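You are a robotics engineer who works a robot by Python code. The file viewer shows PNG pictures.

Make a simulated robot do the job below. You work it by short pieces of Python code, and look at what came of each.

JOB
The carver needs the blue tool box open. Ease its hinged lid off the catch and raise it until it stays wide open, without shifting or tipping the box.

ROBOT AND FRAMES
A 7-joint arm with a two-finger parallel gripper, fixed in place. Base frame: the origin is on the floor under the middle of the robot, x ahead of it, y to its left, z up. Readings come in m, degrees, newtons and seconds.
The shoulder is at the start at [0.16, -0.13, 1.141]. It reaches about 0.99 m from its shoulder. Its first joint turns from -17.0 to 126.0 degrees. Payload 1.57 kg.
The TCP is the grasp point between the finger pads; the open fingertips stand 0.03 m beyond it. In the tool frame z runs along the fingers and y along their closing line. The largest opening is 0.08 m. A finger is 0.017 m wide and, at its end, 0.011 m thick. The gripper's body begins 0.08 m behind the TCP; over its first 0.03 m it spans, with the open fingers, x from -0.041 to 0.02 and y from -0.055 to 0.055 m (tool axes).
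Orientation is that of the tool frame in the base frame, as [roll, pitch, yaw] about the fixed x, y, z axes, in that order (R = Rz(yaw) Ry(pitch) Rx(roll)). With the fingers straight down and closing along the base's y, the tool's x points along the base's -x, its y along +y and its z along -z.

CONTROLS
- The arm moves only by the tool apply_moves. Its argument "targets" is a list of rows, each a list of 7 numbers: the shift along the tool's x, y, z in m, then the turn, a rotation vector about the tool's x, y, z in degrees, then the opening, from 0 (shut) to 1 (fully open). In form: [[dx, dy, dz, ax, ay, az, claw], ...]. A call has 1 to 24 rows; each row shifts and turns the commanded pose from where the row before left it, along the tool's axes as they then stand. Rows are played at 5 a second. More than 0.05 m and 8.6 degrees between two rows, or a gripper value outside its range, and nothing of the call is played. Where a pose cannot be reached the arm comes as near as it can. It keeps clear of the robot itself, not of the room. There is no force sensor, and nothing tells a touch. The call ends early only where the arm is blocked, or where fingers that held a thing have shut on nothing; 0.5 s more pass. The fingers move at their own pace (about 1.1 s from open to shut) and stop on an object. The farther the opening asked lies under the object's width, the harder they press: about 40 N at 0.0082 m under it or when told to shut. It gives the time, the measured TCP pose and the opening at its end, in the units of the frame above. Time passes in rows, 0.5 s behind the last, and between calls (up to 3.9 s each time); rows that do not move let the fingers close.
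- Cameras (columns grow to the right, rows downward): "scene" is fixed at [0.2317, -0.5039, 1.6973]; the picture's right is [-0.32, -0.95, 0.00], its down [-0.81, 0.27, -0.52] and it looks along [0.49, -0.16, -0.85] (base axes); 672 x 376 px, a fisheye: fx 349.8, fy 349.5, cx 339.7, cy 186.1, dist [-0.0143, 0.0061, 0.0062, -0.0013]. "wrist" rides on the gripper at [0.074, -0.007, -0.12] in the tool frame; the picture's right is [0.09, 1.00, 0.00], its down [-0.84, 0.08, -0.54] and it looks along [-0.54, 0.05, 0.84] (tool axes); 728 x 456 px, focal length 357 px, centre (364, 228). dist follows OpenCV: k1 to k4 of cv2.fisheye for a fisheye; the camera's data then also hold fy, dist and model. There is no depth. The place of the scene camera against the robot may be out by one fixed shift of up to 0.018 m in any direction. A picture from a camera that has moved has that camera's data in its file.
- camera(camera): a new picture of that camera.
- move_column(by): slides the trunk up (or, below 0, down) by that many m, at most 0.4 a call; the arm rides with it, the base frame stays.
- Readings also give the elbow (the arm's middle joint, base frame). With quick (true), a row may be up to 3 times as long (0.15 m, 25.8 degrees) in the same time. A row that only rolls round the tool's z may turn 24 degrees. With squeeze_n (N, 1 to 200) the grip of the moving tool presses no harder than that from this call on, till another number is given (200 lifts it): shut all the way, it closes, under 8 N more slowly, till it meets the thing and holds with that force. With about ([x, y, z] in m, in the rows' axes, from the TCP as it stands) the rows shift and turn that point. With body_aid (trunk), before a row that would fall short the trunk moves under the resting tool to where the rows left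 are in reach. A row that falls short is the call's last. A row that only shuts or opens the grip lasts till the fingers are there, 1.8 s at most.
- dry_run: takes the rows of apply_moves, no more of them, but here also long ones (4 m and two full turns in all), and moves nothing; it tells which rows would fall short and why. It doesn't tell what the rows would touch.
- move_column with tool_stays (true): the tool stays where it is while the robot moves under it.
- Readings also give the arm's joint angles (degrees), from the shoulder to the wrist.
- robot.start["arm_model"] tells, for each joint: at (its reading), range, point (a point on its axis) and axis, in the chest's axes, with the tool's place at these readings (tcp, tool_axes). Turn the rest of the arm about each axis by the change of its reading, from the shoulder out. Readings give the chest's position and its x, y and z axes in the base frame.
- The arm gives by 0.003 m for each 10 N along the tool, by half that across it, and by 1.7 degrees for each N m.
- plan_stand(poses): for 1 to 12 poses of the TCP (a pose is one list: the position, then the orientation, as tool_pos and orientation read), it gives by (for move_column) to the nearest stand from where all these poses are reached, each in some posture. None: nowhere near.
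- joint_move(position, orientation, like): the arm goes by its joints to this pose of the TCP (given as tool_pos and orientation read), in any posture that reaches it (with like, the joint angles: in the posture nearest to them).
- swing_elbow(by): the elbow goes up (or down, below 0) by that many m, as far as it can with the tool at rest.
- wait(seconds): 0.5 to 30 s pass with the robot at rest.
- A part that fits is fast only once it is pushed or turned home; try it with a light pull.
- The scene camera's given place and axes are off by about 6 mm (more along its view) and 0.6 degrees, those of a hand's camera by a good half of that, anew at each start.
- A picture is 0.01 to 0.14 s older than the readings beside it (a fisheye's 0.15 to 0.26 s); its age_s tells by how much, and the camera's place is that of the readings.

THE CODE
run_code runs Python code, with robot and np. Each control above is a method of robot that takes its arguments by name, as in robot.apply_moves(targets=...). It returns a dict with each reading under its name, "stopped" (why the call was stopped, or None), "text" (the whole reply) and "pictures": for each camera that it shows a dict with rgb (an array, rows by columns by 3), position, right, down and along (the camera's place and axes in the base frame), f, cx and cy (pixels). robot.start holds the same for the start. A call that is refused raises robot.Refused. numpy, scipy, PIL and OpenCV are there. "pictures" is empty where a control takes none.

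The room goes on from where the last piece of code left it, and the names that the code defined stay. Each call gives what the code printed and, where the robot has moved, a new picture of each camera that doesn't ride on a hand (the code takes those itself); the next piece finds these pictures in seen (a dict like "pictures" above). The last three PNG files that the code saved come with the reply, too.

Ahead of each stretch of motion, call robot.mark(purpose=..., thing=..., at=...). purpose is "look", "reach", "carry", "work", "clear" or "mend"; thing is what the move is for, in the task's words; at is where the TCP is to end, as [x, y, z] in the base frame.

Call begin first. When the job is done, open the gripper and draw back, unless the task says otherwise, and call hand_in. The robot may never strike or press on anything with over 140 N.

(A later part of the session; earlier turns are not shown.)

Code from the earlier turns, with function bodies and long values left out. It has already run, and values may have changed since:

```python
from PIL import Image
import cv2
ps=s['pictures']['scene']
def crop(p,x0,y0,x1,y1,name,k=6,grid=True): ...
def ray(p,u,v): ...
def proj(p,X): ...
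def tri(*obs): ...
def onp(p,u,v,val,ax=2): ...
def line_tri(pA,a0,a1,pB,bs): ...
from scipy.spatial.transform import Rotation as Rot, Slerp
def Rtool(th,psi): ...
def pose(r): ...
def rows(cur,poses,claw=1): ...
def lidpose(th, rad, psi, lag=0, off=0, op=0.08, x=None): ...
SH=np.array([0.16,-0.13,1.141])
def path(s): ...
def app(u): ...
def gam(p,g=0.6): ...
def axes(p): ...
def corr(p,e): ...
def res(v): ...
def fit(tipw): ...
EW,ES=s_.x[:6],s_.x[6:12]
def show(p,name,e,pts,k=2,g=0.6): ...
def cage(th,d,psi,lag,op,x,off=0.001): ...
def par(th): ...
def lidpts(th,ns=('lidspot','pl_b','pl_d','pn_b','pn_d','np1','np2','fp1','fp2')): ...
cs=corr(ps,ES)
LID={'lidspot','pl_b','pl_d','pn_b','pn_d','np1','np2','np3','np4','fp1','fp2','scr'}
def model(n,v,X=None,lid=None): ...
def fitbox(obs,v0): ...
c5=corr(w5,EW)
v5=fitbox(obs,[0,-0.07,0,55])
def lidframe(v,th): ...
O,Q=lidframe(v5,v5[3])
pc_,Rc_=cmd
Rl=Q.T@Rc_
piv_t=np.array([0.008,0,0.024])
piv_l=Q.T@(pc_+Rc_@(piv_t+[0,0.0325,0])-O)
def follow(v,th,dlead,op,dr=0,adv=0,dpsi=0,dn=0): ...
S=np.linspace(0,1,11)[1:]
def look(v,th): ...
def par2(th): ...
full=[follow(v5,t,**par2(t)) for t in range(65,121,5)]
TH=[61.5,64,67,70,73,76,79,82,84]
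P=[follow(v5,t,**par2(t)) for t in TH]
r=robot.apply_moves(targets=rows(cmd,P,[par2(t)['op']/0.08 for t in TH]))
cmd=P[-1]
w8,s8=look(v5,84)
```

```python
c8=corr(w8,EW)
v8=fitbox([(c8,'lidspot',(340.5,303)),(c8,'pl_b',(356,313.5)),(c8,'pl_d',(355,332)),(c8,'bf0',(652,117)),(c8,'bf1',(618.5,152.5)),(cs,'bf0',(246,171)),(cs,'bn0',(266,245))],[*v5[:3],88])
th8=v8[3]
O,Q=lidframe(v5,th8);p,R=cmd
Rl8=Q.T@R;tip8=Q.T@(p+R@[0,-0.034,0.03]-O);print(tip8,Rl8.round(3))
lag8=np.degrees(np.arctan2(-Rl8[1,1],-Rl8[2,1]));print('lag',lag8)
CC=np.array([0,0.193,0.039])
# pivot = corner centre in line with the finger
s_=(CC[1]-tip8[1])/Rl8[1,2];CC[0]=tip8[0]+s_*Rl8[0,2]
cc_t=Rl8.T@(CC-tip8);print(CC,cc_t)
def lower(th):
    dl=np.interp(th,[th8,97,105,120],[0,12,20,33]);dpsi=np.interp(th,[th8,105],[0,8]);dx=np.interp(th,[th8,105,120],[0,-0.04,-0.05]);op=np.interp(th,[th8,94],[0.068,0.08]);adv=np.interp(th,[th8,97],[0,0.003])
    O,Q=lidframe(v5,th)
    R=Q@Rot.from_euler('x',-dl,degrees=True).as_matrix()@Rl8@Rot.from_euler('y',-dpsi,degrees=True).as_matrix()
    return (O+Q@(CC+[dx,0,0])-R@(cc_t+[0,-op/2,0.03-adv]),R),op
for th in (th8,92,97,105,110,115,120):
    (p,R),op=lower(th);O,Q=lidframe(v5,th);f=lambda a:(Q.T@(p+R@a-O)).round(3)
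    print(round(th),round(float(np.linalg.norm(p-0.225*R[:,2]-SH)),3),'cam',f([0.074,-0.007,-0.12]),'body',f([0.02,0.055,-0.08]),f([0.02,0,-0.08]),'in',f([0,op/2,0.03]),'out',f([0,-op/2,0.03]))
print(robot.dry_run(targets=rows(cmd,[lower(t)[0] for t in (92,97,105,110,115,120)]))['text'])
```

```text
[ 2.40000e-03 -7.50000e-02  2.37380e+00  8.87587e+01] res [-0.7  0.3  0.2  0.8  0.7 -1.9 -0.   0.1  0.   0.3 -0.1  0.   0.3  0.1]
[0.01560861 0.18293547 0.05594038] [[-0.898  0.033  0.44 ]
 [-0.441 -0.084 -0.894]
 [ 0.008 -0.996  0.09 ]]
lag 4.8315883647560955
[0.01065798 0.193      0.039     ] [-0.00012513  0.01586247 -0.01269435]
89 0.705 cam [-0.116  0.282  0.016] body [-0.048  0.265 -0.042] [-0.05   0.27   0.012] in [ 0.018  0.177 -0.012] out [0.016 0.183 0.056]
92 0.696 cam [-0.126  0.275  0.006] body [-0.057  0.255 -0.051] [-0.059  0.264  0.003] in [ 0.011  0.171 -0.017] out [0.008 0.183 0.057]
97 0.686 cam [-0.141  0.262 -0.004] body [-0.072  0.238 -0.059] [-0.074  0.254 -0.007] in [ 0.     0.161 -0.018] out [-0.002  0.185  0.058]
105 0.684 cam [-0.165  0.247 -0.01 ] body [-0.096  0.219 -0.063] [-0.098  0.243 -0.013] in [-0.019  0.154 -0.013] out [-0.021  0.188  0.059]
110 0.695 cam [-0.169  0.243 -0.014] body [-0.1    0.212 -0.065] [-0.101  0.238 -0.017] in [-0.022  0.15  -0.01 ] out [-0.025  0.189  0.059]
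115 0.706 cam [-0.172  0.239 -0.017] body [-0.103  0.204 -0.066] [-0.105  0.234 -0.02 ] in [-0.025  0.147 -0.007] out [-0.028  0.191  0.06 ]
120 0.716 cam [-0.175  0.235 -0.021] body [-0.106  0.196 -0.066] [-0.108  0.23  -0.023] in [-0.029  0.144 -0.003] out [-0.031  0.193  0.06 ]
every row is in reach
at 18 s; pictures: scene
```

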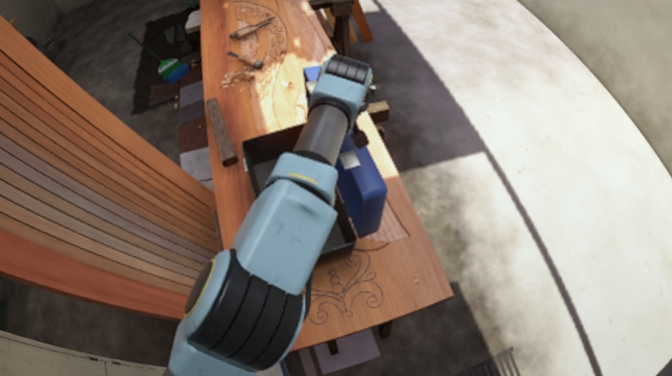

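```python
def lower(th):
    dl=np.interp(th,[th8,98,105,120],[0,8,12,22]);dpsi=np.interp(th,[th8,110],[0,3]);dx=np.interp(th,[th8,105,120],[0,-0.02,-0.04]);op=np.interp(th,[th8,95],[0.068,0.08]);adv=np.interp(th,[th8,105],[0,0.008])
    O,Q=lidframe(v5,th)
    R=Q@Rot.from_euler('x',-dl,degrees=True).as_matrix()@Rl8@Rot.from_euler('y',-dpsi,degrees=True).as_matrix()
    return (O+Q@(CC+[dx,0,0])-R@(cc_t+[0,-op/2,0.03-adv]),R),op
for th in (th8,98,105,110,115,120):
    (p,R),op=lower(th);O,Q=lidframe(v5,th);f=lambda a:(Q.T@(p+R@a-O)).round(3)
    print(round(th),round(float(np.linalg.norm(p-0.225*R[:,2]-SH)),3),'cam',f([0.074,-0.007,-0.12]),'in',f([0,op/2,0.03]),'out',f([0,-op/2,0.03]))
def golower(TH):
    global cmd,r
    L_=[lower(t) for t in TH];P=[a for a,b in L_]
    robot.mark(purpose='work',thing='let the lid down onto its open stop',at=list(map(float,P[-1][0])))
    r=robot.apply_moves(targets=rows(cmd,P,[min(1,b/0.08) for a,b in L_]));print(r['text']);cmd=P[-1];print(cmd[0])
golower([90,92,94,96,98])
w9,s9=look(v5,98)
```

```text
89 0.705 cam [-0.116  0.282  0.016] in [ 0.018  0.177 -0.012] out [0.016 0.183 0.056]
98 0.716 cam [-0.127  0.27  -0.   ] in [ 0.009  0.164 -0.02 ] out [0.007 0.182 0.058]
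105 0.733 cam [-0.135  0.262 -0.004] in [ 0.002  0.157 -0.017] out [-0.    0.18  0.06]
110 0.743 cam [-0.143  0.258 -0.008] in [-0.004  0.154 -0.015] out [-0.007  0.182  0.06 ]
115 0.755 cam [-0.15   0.255 -0.011] in [-0.011  0.151 -0.012] out [-0.013  0.183  0.061]
120 0.766 cam [-0.156  0.252 -0.015] in [-0.017  0.148 -0.01 ] out [-0.02   0.184  0.062]
time: 19.7
tool_pos: [0.6977, -0.6853, 1.1208]
orientation: [-174.6, 27.5, -177.0]
gripper_width: 0.0781
joint angles: [69.6, 56.7, 46.1, 53.6, -23.7, 56.9, -40.4]
elbow: [0.3082, -0.45, 1.3372]
joints allow a turn about the tool's z of: [240.0, -140.0]
trunk travel left (down, up): [-0.716, 0.074]
chest position: [0.1607, -0.0006, 1.1393]
chest axes: [[1.0, 0.0001, -0.0005], [-0.0001, 1.0, 0.0006], [0.0005, -0.0006, 1.0]]
[ 0.69879387 -0.68599523  1.11987109]
at 20 s; pictures: scene, w.png, s.png
```

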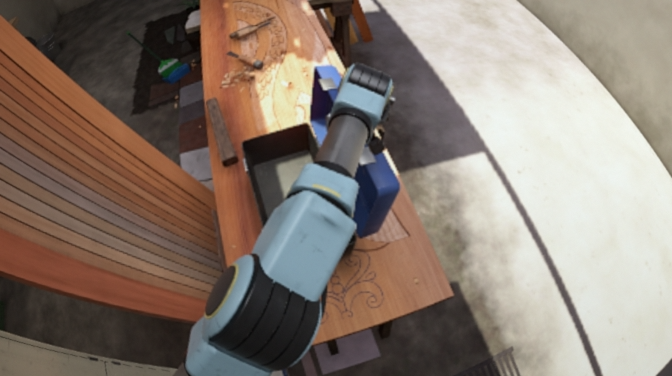

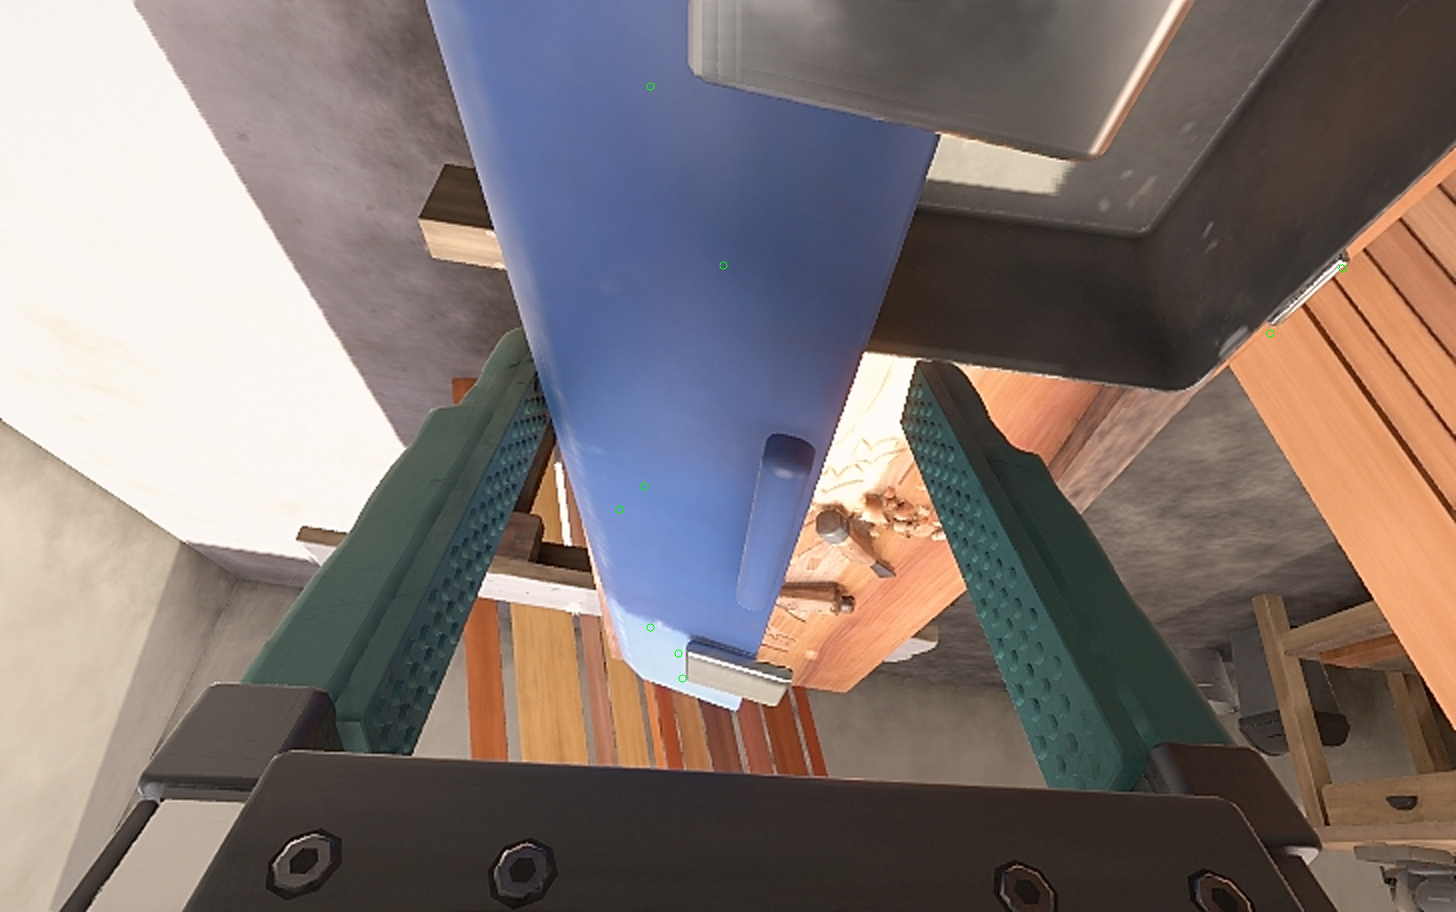

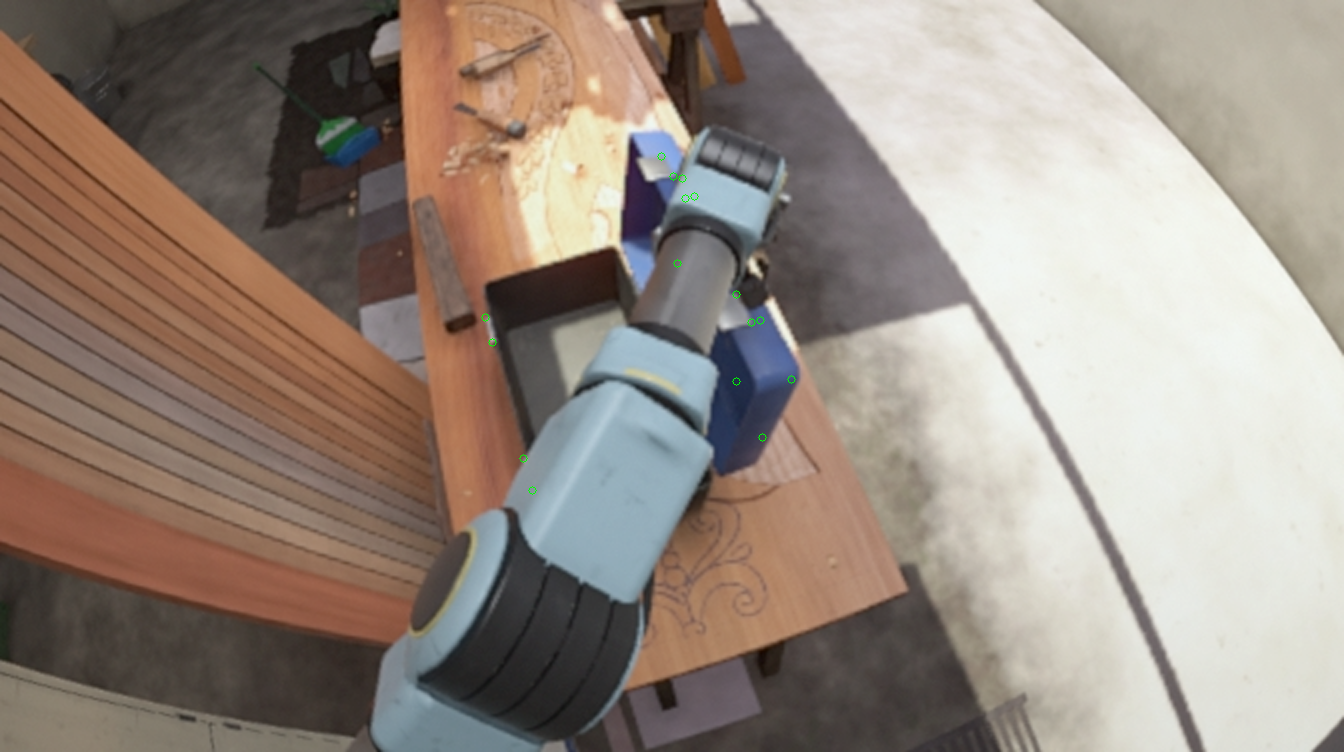

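```python
golower([99.5,101.5,103.5,105])
w10,s10=look(v5,105)
```

```text
time: 20.8
tool_pos: [0.6934, -0.7088, 1.1093]
orientation: [-177.9, 28.5, -178.4]
gripper_width: 0.0777
joint angles: [69.0, 61.7, 47.0, 44.5, -22.1, 62.5, -44.4]
elbow: [0.3191, -0.464, 1.3096]
joints allow a turn about the tool's z of: [230.0, -140.0]
trunk travel left (down, up): [-0.716, 0.074]
chest position: [0.1607, -0.0006, 1.1393]
chest axes: [[1.0, 0.0001, -0.0005], [-0.0001, 1.0, 0.0006], [0.0005, -0.0006, 1.0]]
[ 0.69256207 -0.70907539  1.10867704]
at 21 s; pictures: scene, w.png, s.png
```

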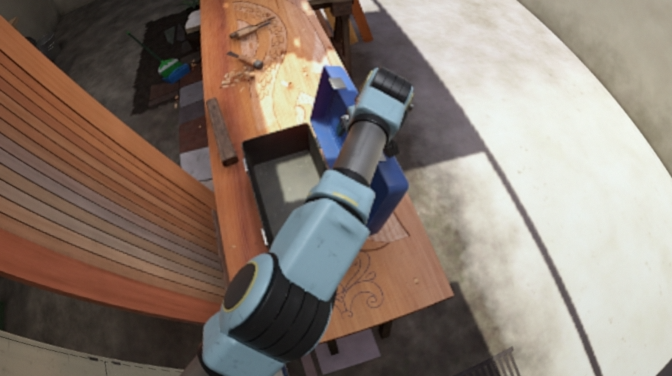

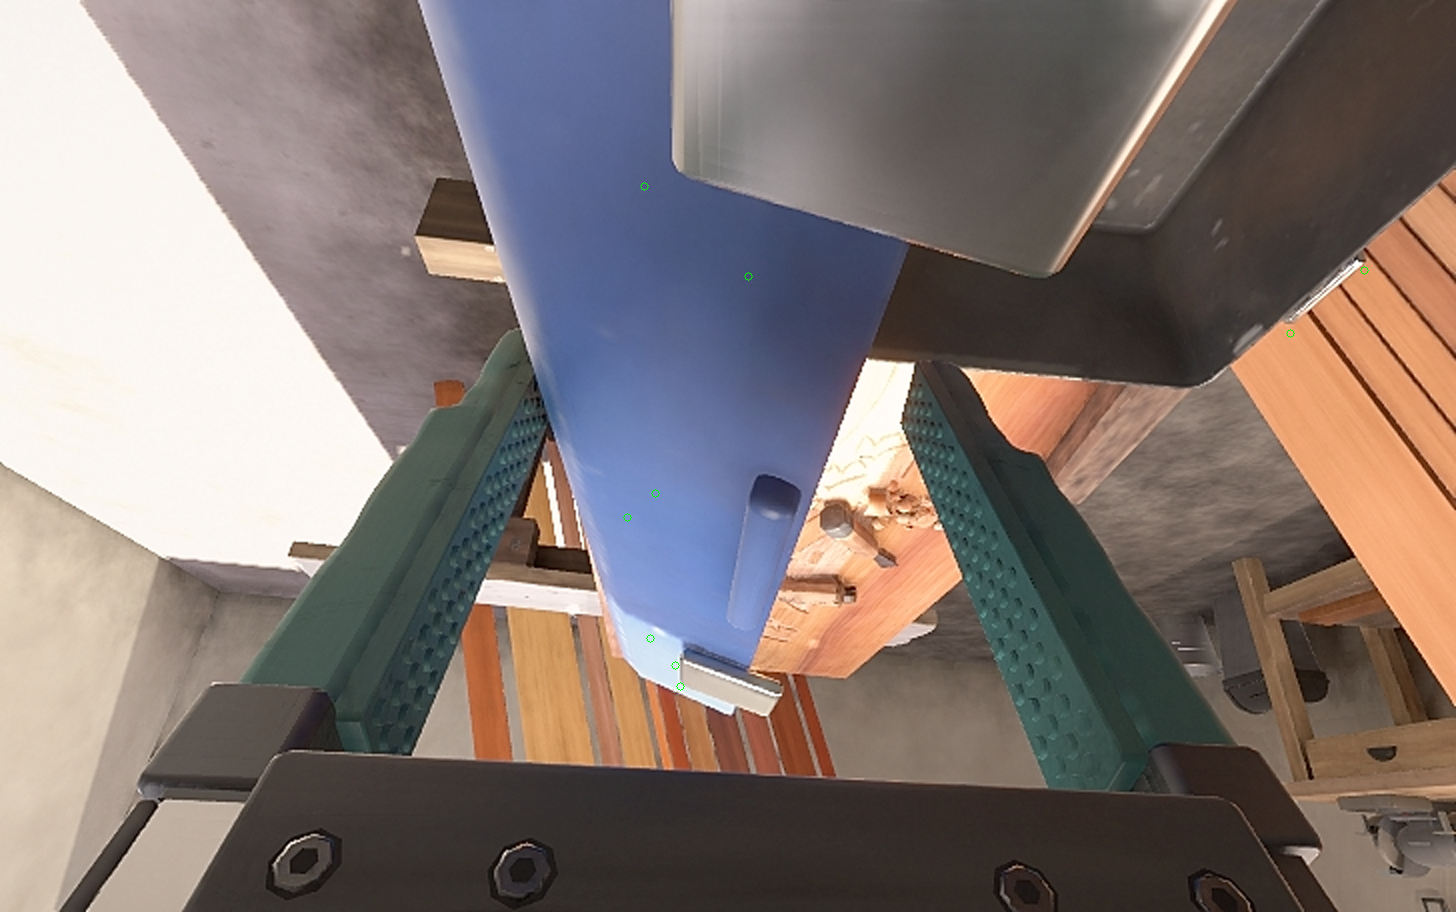

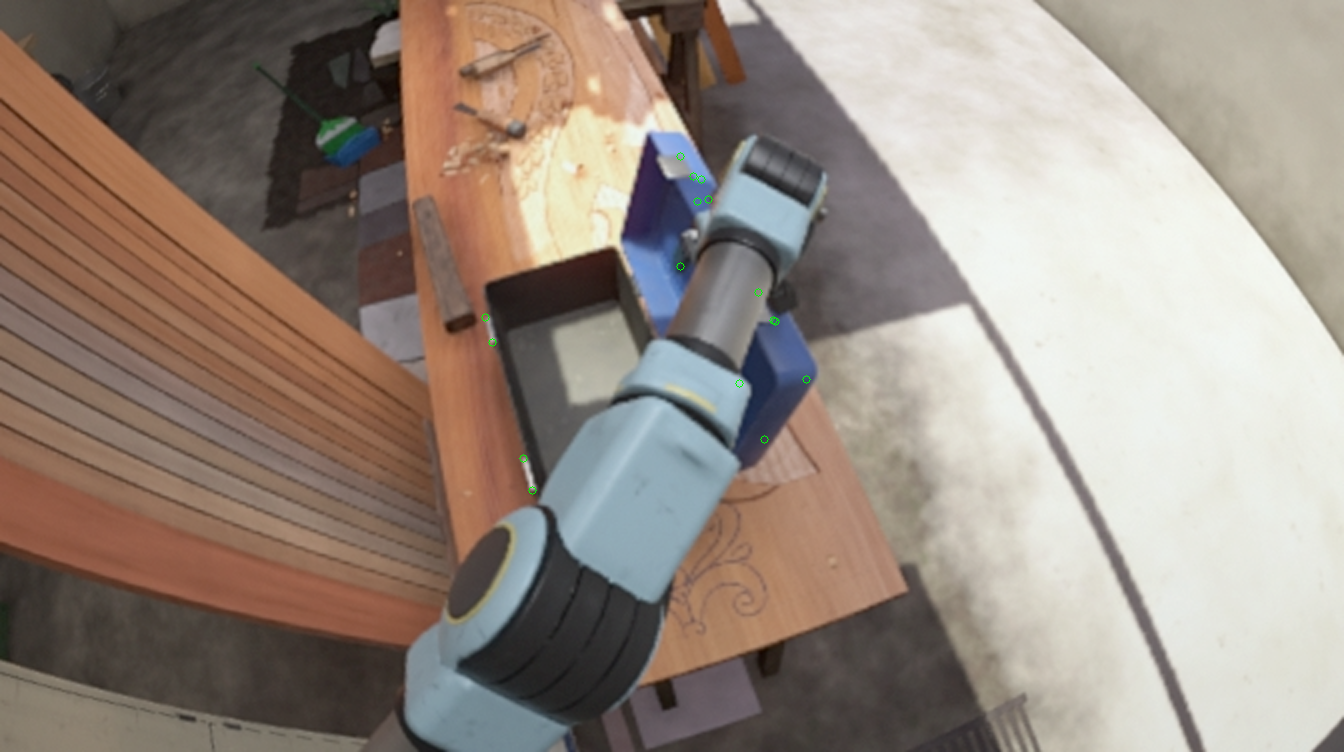

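```python
golower([106.5,108.5,110.5,112])
w11,s11=look(v5,112)
```

```text
time: 22.2
tool_pos: [0.6841, -0.7316, 1.0969]
orientation: [179.2, 29.1, -179.8]
gripper_width: 0.0776
joint angles: [68.0, 66.4, 47.5, 35.4, -20.8, 68.0, -47.8]
elbow: [0.3306, -0.4732, 1.279]
joints allow a turn about the tool's z of: [230.0, -130.0]
trunk travel left (down, up): [-0.716, 0.074]
chest position: [0.1606, -0.0006, 1.1393]
chest axes: [[1.0, 0.0, -0.0005], [0.0, 1.0, 0.0006], [0.0005, -0.0006, 1.0]]
[ 0.68400618 -0.73059695  1.09761985]
at 22 s; pictures: scene, w.png, s.png
```

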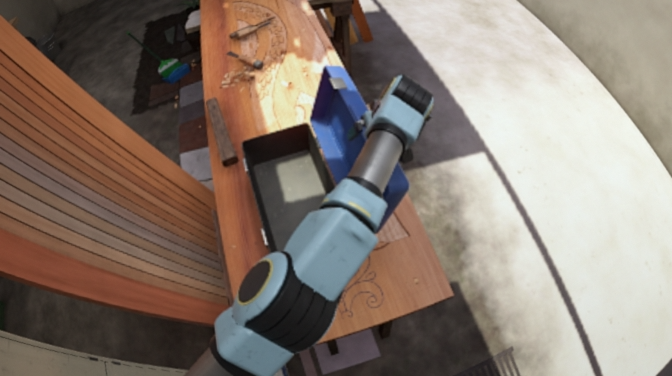

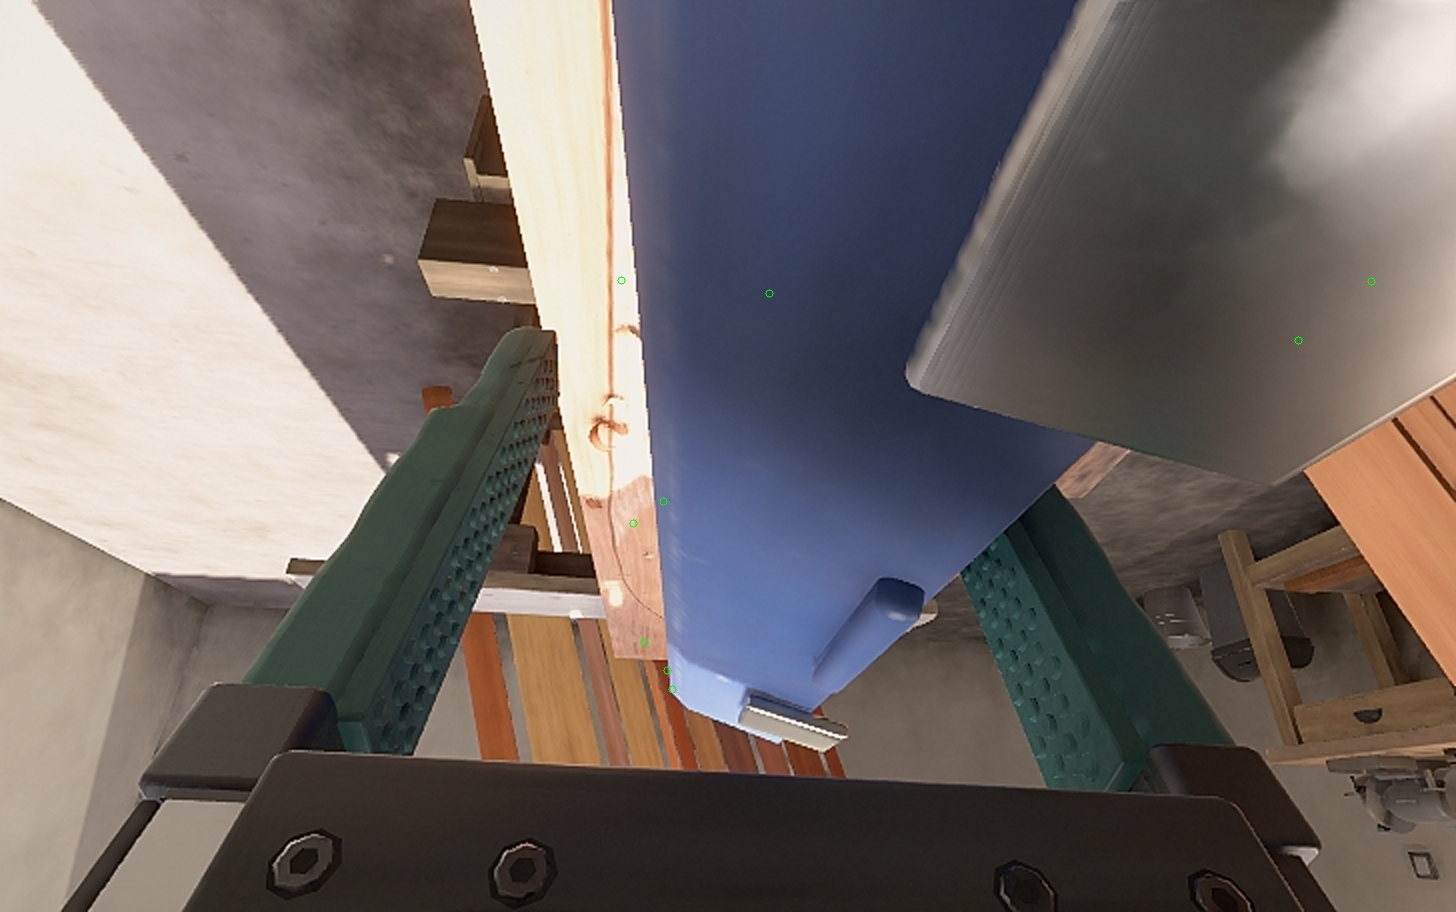

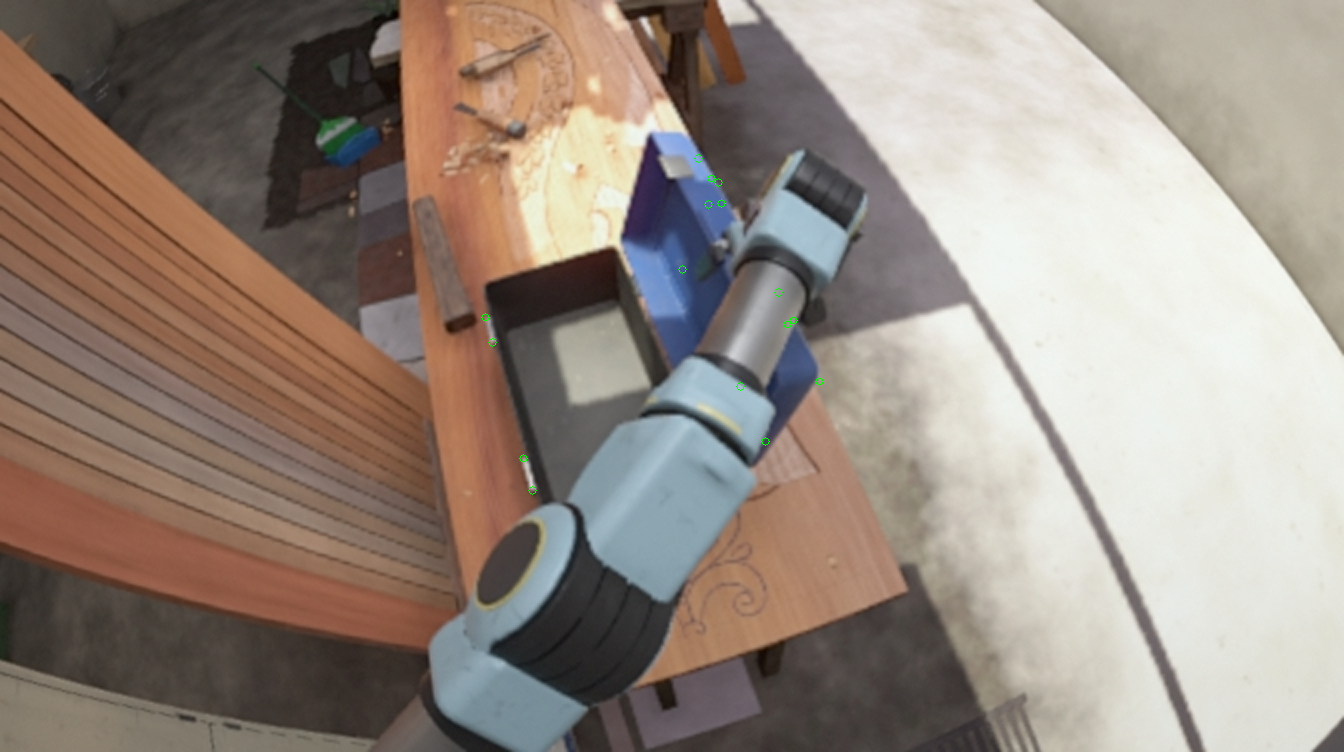

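```python
print('block',[onp(cs,*a,0.835) for a in [(222,161),(237,157),(207,100)]],[onp(c5,*a,0.805) for a in [(566,239),(611,259)]])
vb=np.array([0.003,-0.0747,2.35,105])
G0=np.array([0.703,-0.363,0.905]);Rd=Rtool(90,0)
G=model(None,vb,X=G0,lid=False);RG=Rot.from_euler('z',vb[2],degrees=True).as_matrix()@Rd;print(G)
from scipy.interpolate import PchipInterpolator
p,R=cmd;z=R[:,2]
W=np.array([p,p-0.02*z+[0,0.008,0],p-0.06*z+[0,0.014,0],p-0.10*z+[0.002,0.026,0.003],[0.643,-0.665,1.2],[0.665,-0.60,1.188],[0.69,-0.51,1.11],[G[0],G[1]-0.012,1.03],[G[0],G[1],0.98]])
d=np.r_[0,np.cumsum(np.linalg.norm(np.diff(W,axis=0),axis=1))];f=PchipInterpolator(d,W);print(d)
ds=np.r_[0.008,0.025,0.05,np.linspace(0.08,d[-1]-0.035,10),d[-1]-0.012,d[-1]]
sl2=Slerp([0,1],Rot.from_matrix([R,RG]))
P=[(f(a),sl2(np.clip((a-0.11)/(d[-1]-0.15),0,1)).as_matrix()) for a in ds];cl=[np.interp(a,[0.24,0.4],[1,0.55]) for a in ds]
for q,S_ in P: print((q+S_@[0,-0.04,0.03]).round(3),end=' ')
print(robot.dry_run(targets=rows(cmd,P+[(G,RG),(G0,Rd)]))['text'])
robot.mark(purpose='mend',thing='front wall of the tool box, to slide the box back',at=list(map(float,G)))
r=robot.apply_moves(targets=rows(cmd,P,cl));print(r['text']);cmd=P[-1];print(cmd[0])
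w12,s12=look(vb,105)
```

```text
block [array([ 0.92  , -0.3526,  0.835 ]), array([ 0.9192, -0.4022,  0.835 ]), array([ 1.2207, -0.3253,  0.835 ])] [array([ 0.9274, -0.4005,  0.805 ]), array([ 0.9193, -0.349 ,  0.805 ])]
[ 0.70181762 -0.43778578  0.905     ]
[0.         0.02145305 0.06183064 0.1051631  0.14802762 0.2176911
 0.33938333 0.44020698 0.49162682]
[ 0.695 -0.767  1.077] [ 0.688 -0.762  1.092] [ 0.675 -0.759  1.113] [ 0.66  -0.753  1.141] [ 0.653 -0.733  1.168] [ 0.66  -0.69   1.172] [ 0.673 -0.65   1.163] [ 0.682 -0.616  1.147] [ 0.689 -0.584  1.119] [ 0.695 -0.555  1.086] [ 0.7   -0.527  1.055] [ 0.704 -0.501  1.022] [ 0.703 -0.485  0.985] [ 0.703 -0.479  0.962] [ 0.703 -0.478  0.95 ] every row is in reach
time: 25.6
tool_pos: [0.7029, -0.4353, 0.9819]
orientation: [179.6, 0.0, -177.7]
gripper_width: 0.0438
joint angles: [51.6, 51.4, 37.2, 81.7, -33.3, 58.3, -9.4]
elbow: [0.3859, -0.3759, 1.3666]
joints allow a turn about the tool's z of: [240.0, -180.0]
trunk travel left (down, up): [-0.716, 0.074]
chest position: [0.1607, -0.0003, 1.1391]
chest axes: [[1.0, 0.0001, -0.0006], [-0.0001, 1.0, 0.0003], [0.0006, -0.0003, 1.0]]
[ 0.70181762 -0.43778578  0.98      ]
at 26 s; pictures: scene, w.png, s.png
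```

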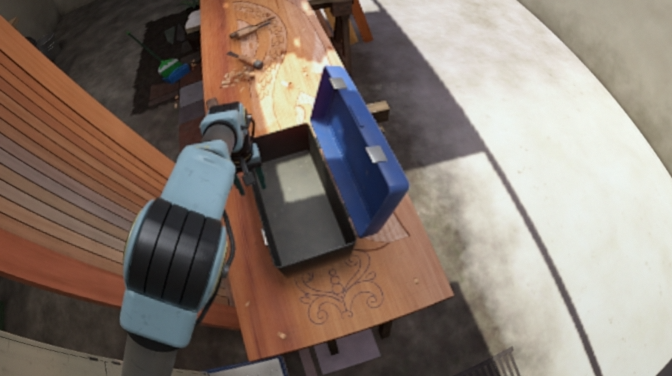

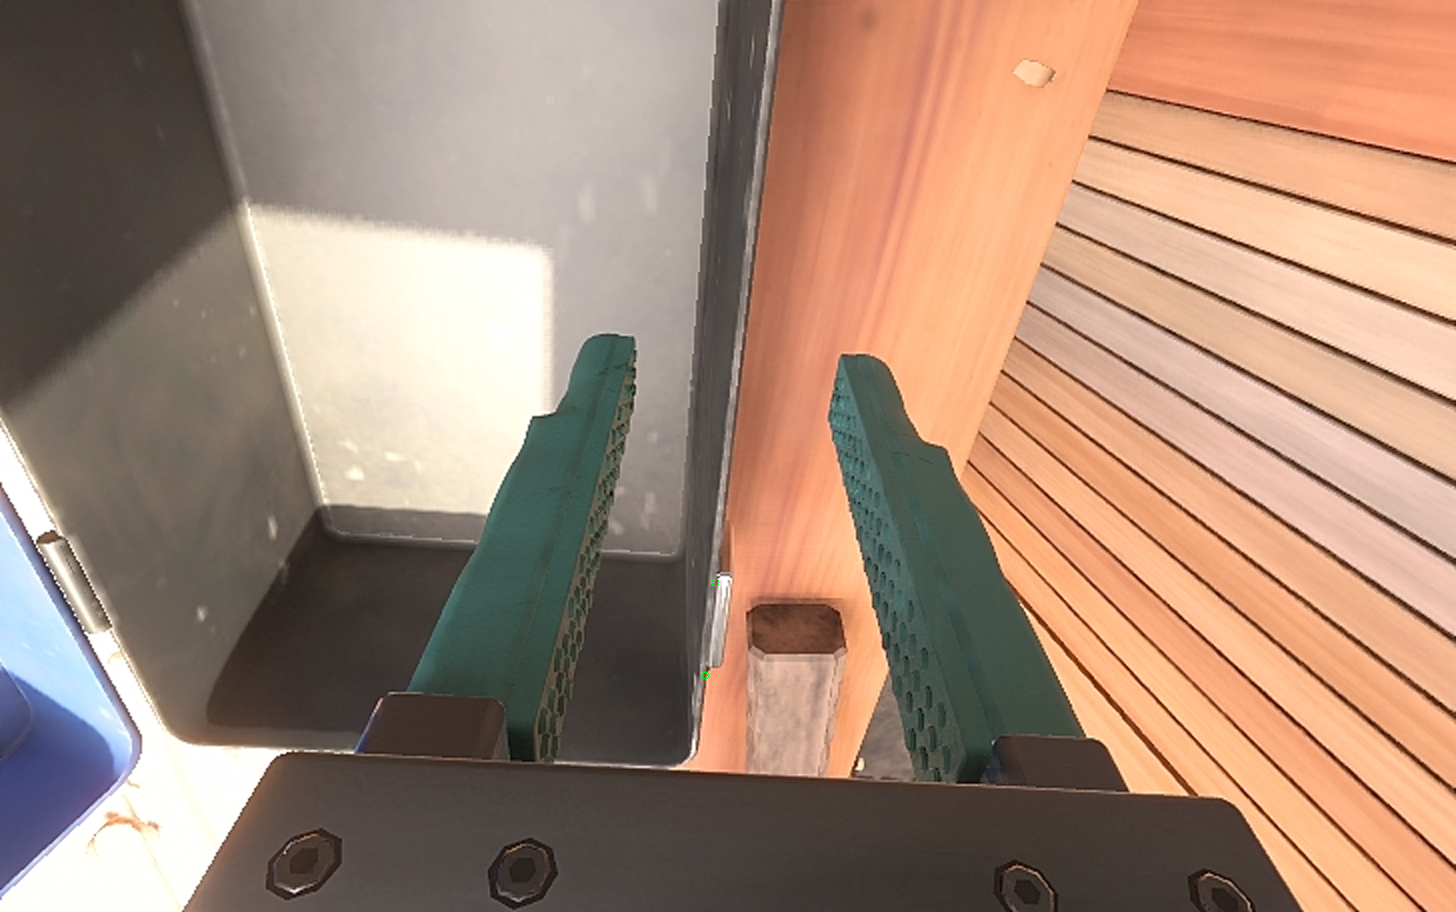

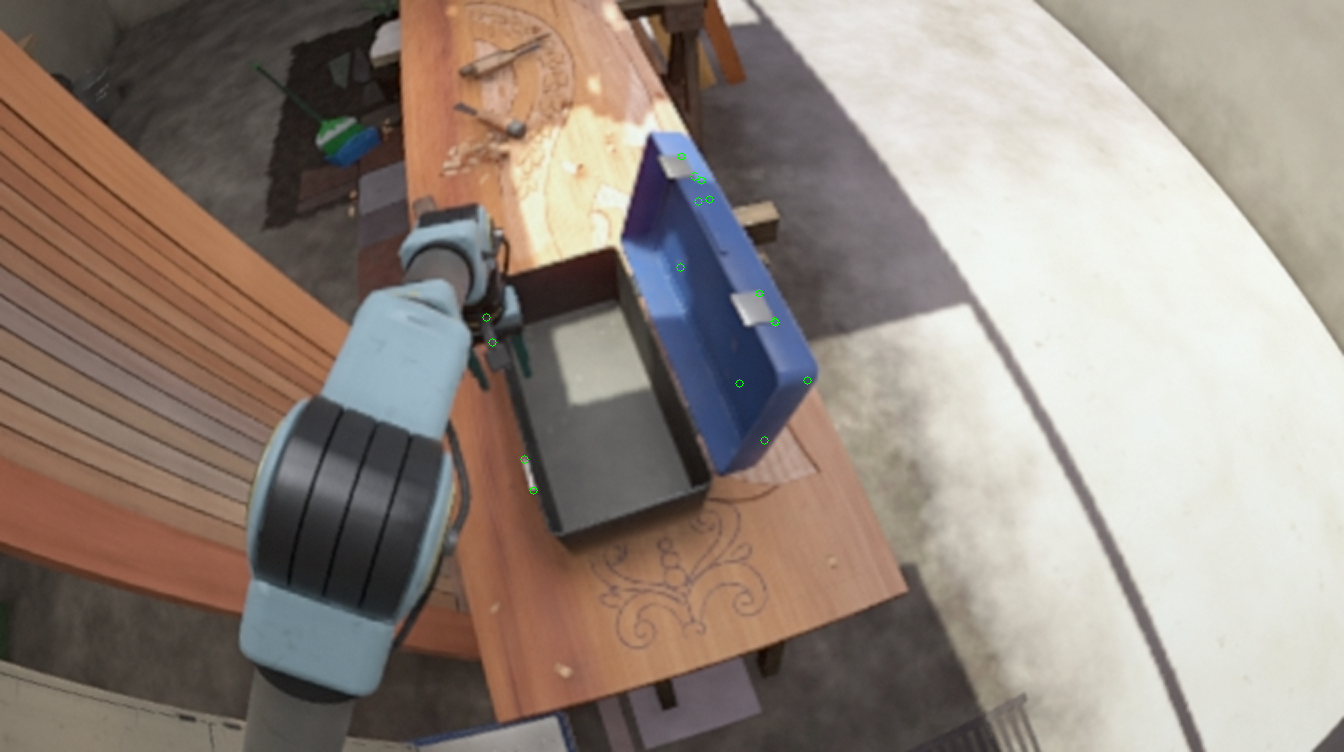

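```python
c12=corr(w12,EW)
print('rim',[onp(c12,*a,0.924) for a in [(389,0),(376,130),(364.5,240),(350,370),(320,383),(95,372)]])
print('floor edge',[onp(c12,*a,0.809) for a in [(359,0),(341,272)]])
Gz=G+[0,0,0.02]
P=[(Gz+[0,0,h],RG) for h in (0.045,0.028,0.012,0.003,0,0)]
r=robot.apply_moves(targets=rows(cmd,P,[0.55,0.5,0.4,0.3,0.25,0]),squeeze_n=20);print(r['text']);cmd=P[-1];print(cmd[0])
w13,s13=look(vb,105)
```

```text
rim [array([ 0.6335, -0.4369,  0.924 ]), array([ 0.687 , -0.4341,  0.924 ]), array([ 0.7524, -0.4309,  0.924 ]), array([ 0.8754, -0.4255,  0.924 ]), array([ 0.8952, -0.4474,  0.924 ]), array([ 0.9041, -0.6215,  0.924 ])]
floor edge [array([ 0.6362, -0.4501,  0.809 ]), array([ 0.8755, -0.4386,  0.809 ])]
time: 28.2
tool_pos: [0.7052, -0.4349, 0.9265]
orientation: [-179.1, 0.0, -177.8]
gripper_width: 0.0045
joint angles: [49.3, 55.2, 33.7, 82.7, -35.9, 52.7, -7.1]
elbow: [0.4064, -0.3784, 1.3427]
joints allow a turn about the tool's z of: [240.0, -180.0]
trunk travel left (down, up): [-0.716, 0.074]
chest position: [0.1607, -0.0, 1.1391]
chest axes: [[1.0, 0.0, -0.0005], [0.0, 1.0, 0.0001], [0.0005, -0.0001, 1.0]]
[ 0.70181762 -0.43778578  0.925     ]
at 28 s; pictures: scene, w.png, s.png
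```

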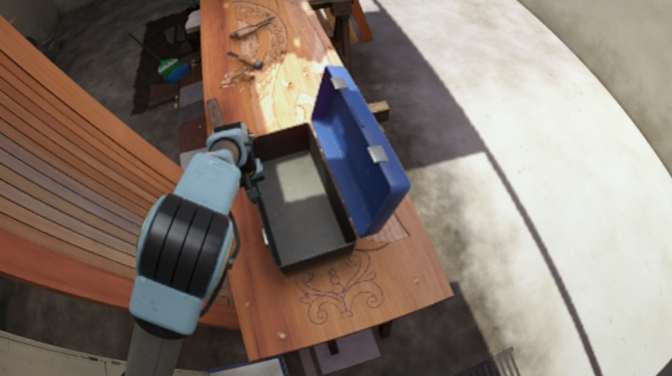

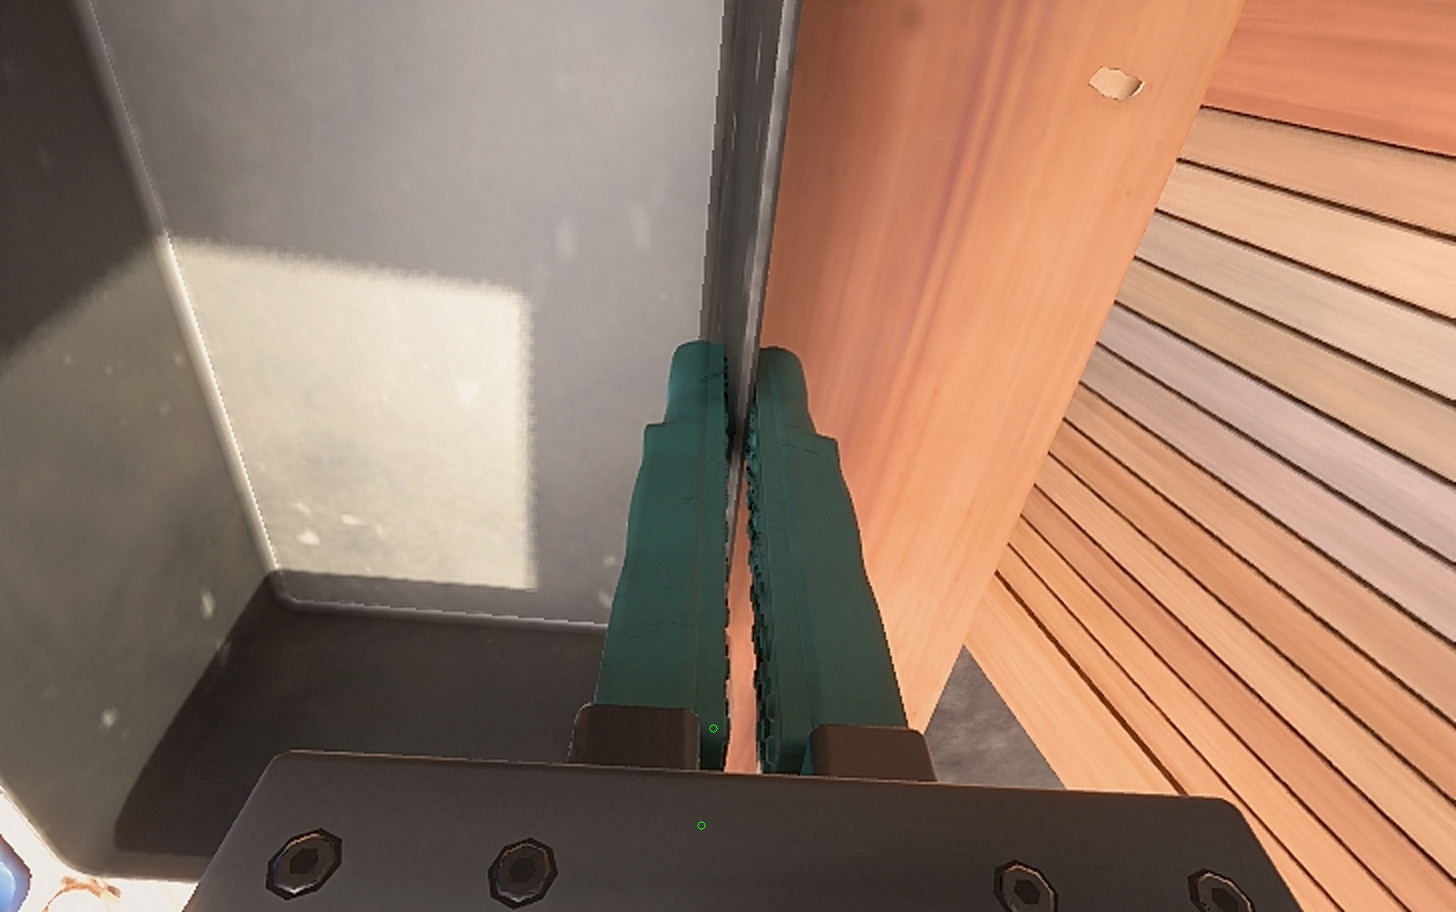

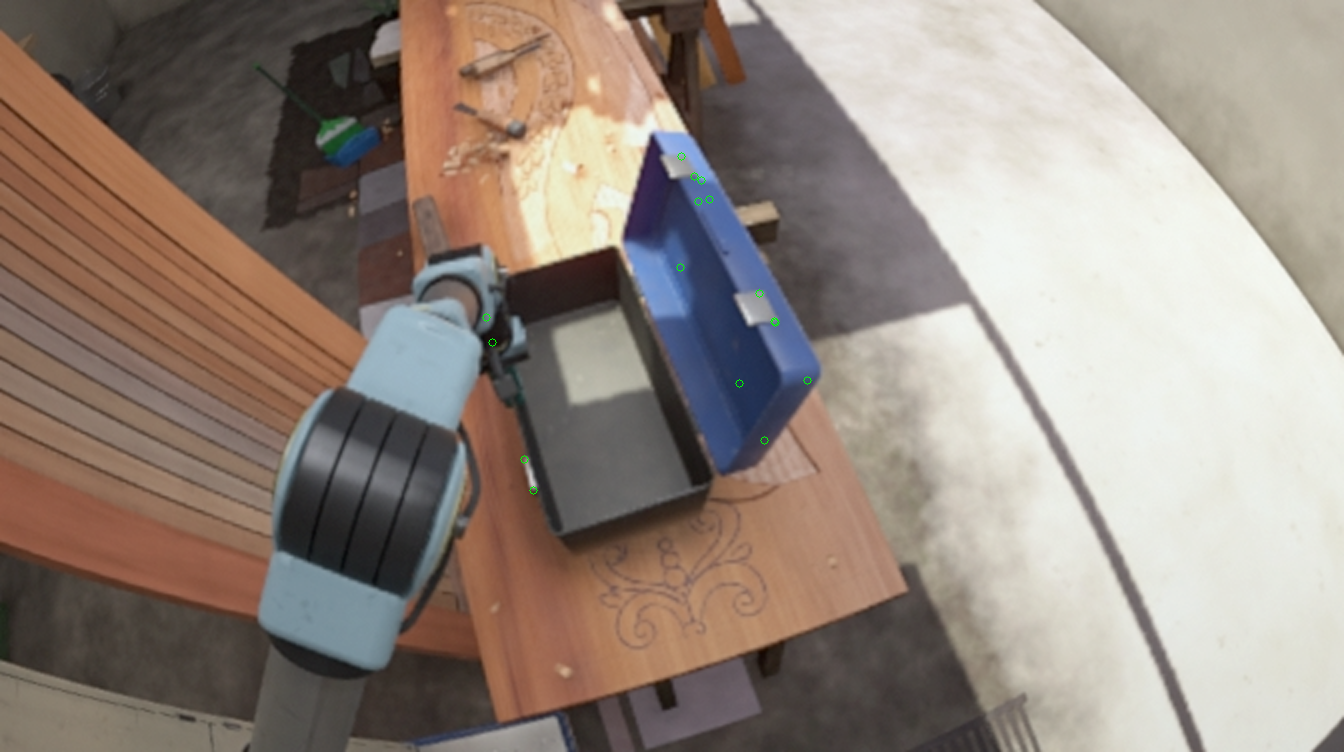

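```python
Ge=G0+[-0.001,0.002,0.02];sl3=Slerp([0,1],Rot.from_matrix([RG,Rd]))
S=np.linspace(0,1,15)[1:];S=3*S**2-2*S**3
P=[(Gz+(Ge-Gz)*s,sl3(s).as_matrix()) for s in S]
robot.mark(purpose='mend',thing='slide the tool box back to its place',at=list(map(float,Ge)))
r=robot.apply_moves(targets=rows(cmd,P,0));print(r['text']);cmd=P[-1];print(cmd[0])
w14,s14=look([0,0,0],105)
crop(gam(s14,0.6),200,200,355,300,'c.png',6)
```

```text
time: 31.2
tool_pos: [0.7037, -0.3622, 0.9274]
orientation: [-178.8, 0.0, 179.9]
gripper_width: 0.0045
joint angles: [44.3, 51.3, 33.0, 91.2, -36.5, 48.1, 3.8]
elbow: [0.4152, -0.3494, 1.3673]
joints allow a turn about the tool's z of: [230.0, -190.0]
trunk travel left (down, up): [-0.716, 0.074]
chest position: [0.1608, -0.0004, 1.1393]
chest axes: [[1.0, 0.0, -0.0006], [0.0, 1.0, 0.0004], [0.0006, -0.0004, 1.0]]
[ 0.702 -0.361  0.925]
at 31 s; pictures: scene, w.png, s.png, c.png
```

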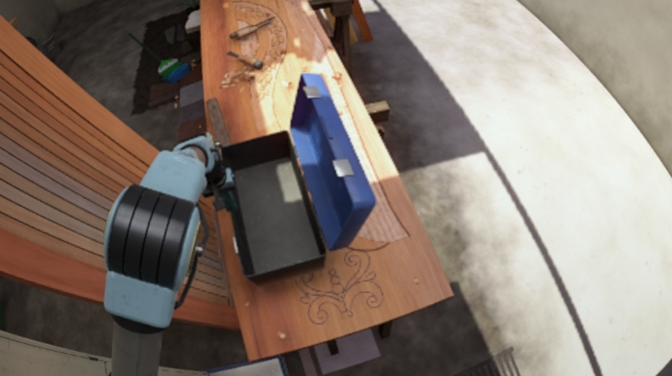

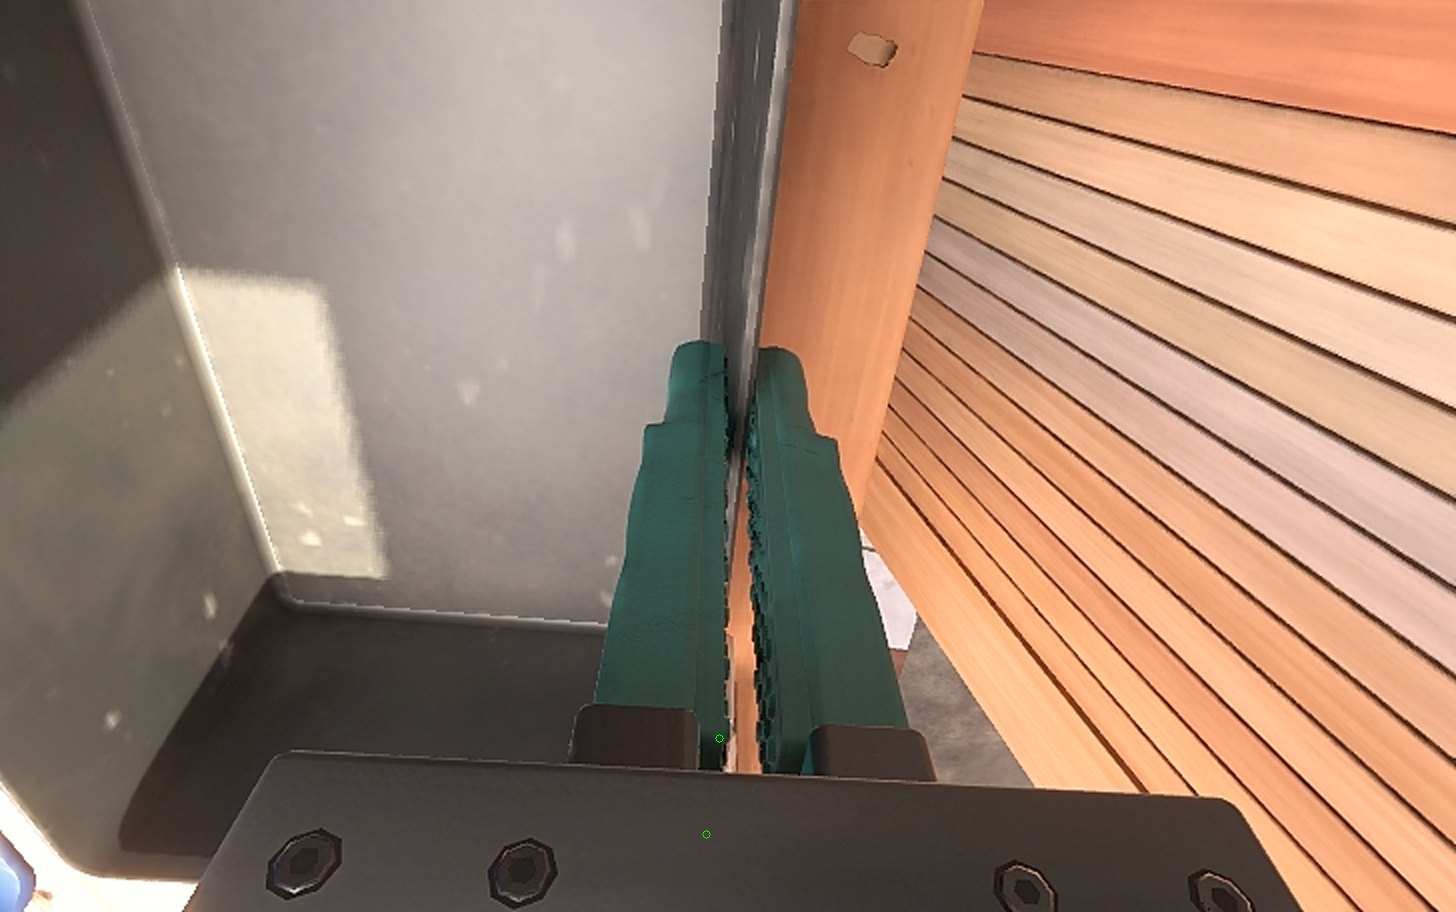

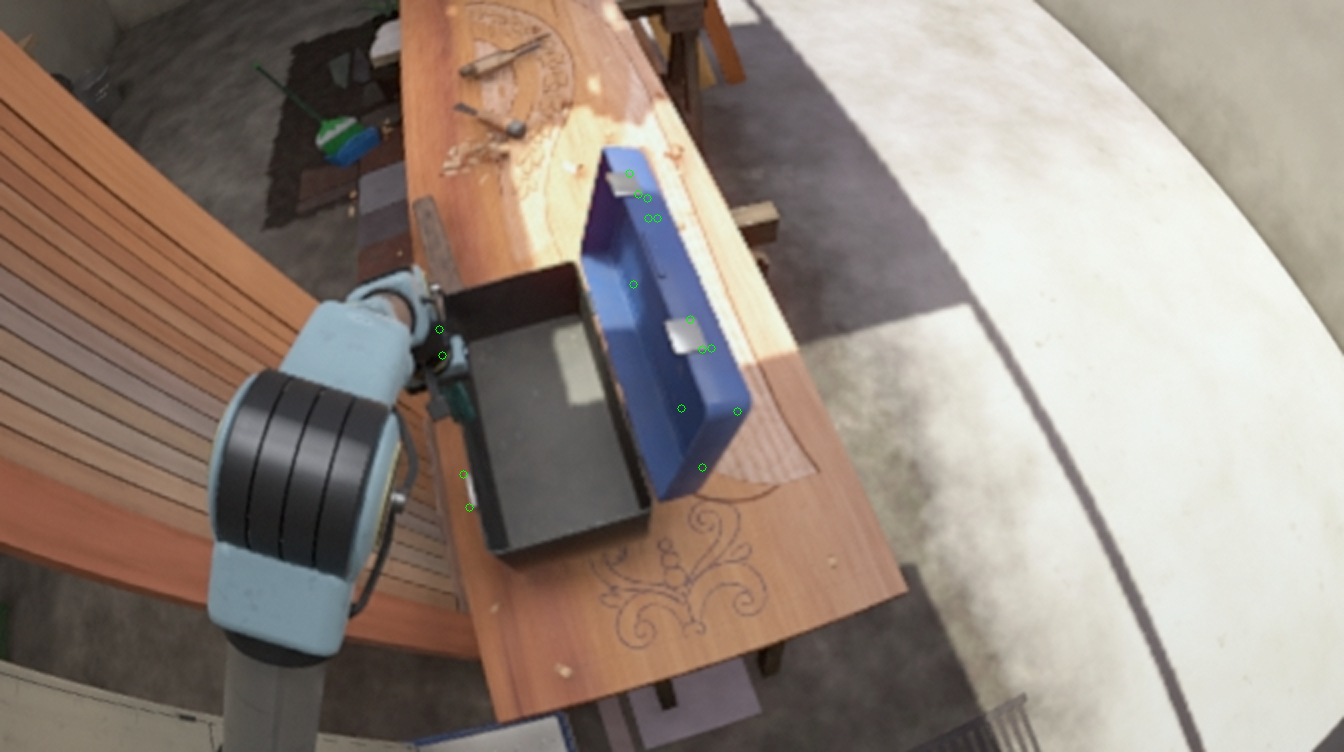

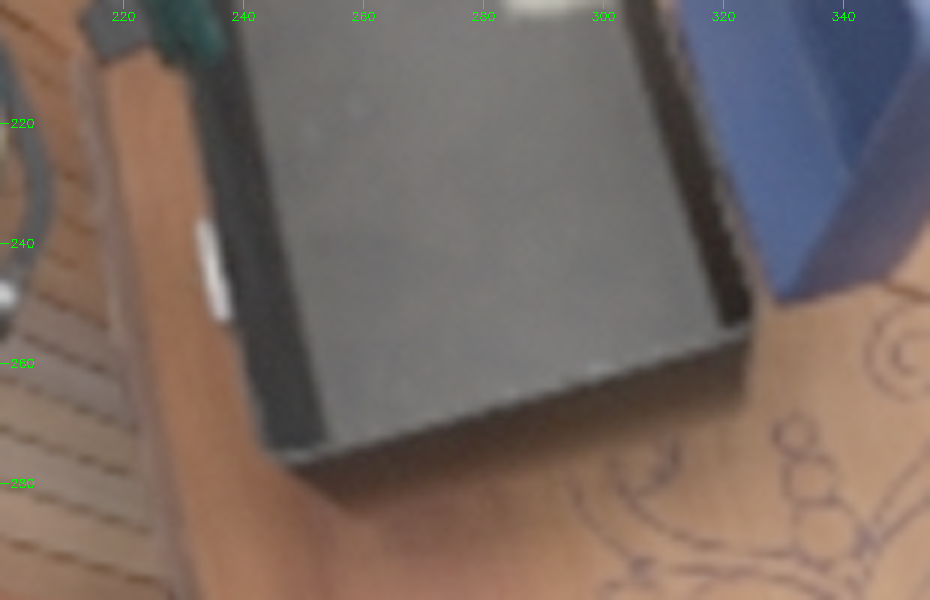

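```python
def cmp(sa,sb,name='c.png'):
    ims=[]
    for s in (sa,sb):
        im=np.ascontiguousarray(cv2.resize(gam(s,0.6)['rgb'][232:296,222:342],None,fx=10,fy=10,interpolation=cv2.INTER_CUBIC))
        for x in range(0,1200,100): cv2.line(im,(x,0),(x,640),(0,255,0),1)
        for y in range(0,640,100): cv2.line(im,(0,y),(1200,y),(0,255,0),1)
        ims.append(im)
    Image.fromarray(np.vstack(ims)).save(name)
def edge(s,row,x0,x1):
    a=s['rgb'][row,x0:x1,0].astype(float);g=np.abs(np.diff(a));g=np.clip(g-0.3*g.max(),0,None);return round(float(x0+.5+(g*np.arange(len(g))).sum()/g.sum()),1)
def edges(s): return [edge(s,y,316,330) for y in (257,260,263)],[edge(s,y,240,264) for y in (278,280,282)]
cmp(ps,s14);print(edges(ps),edges(s14))
```

```text
([322.9, 322.7, 322.3], [245.5, 247.7, 249.7]) ([324.8, 324.5, 324.1], [247.2, 249.2, 251.8])
at 31 s; pictures: c.png
```

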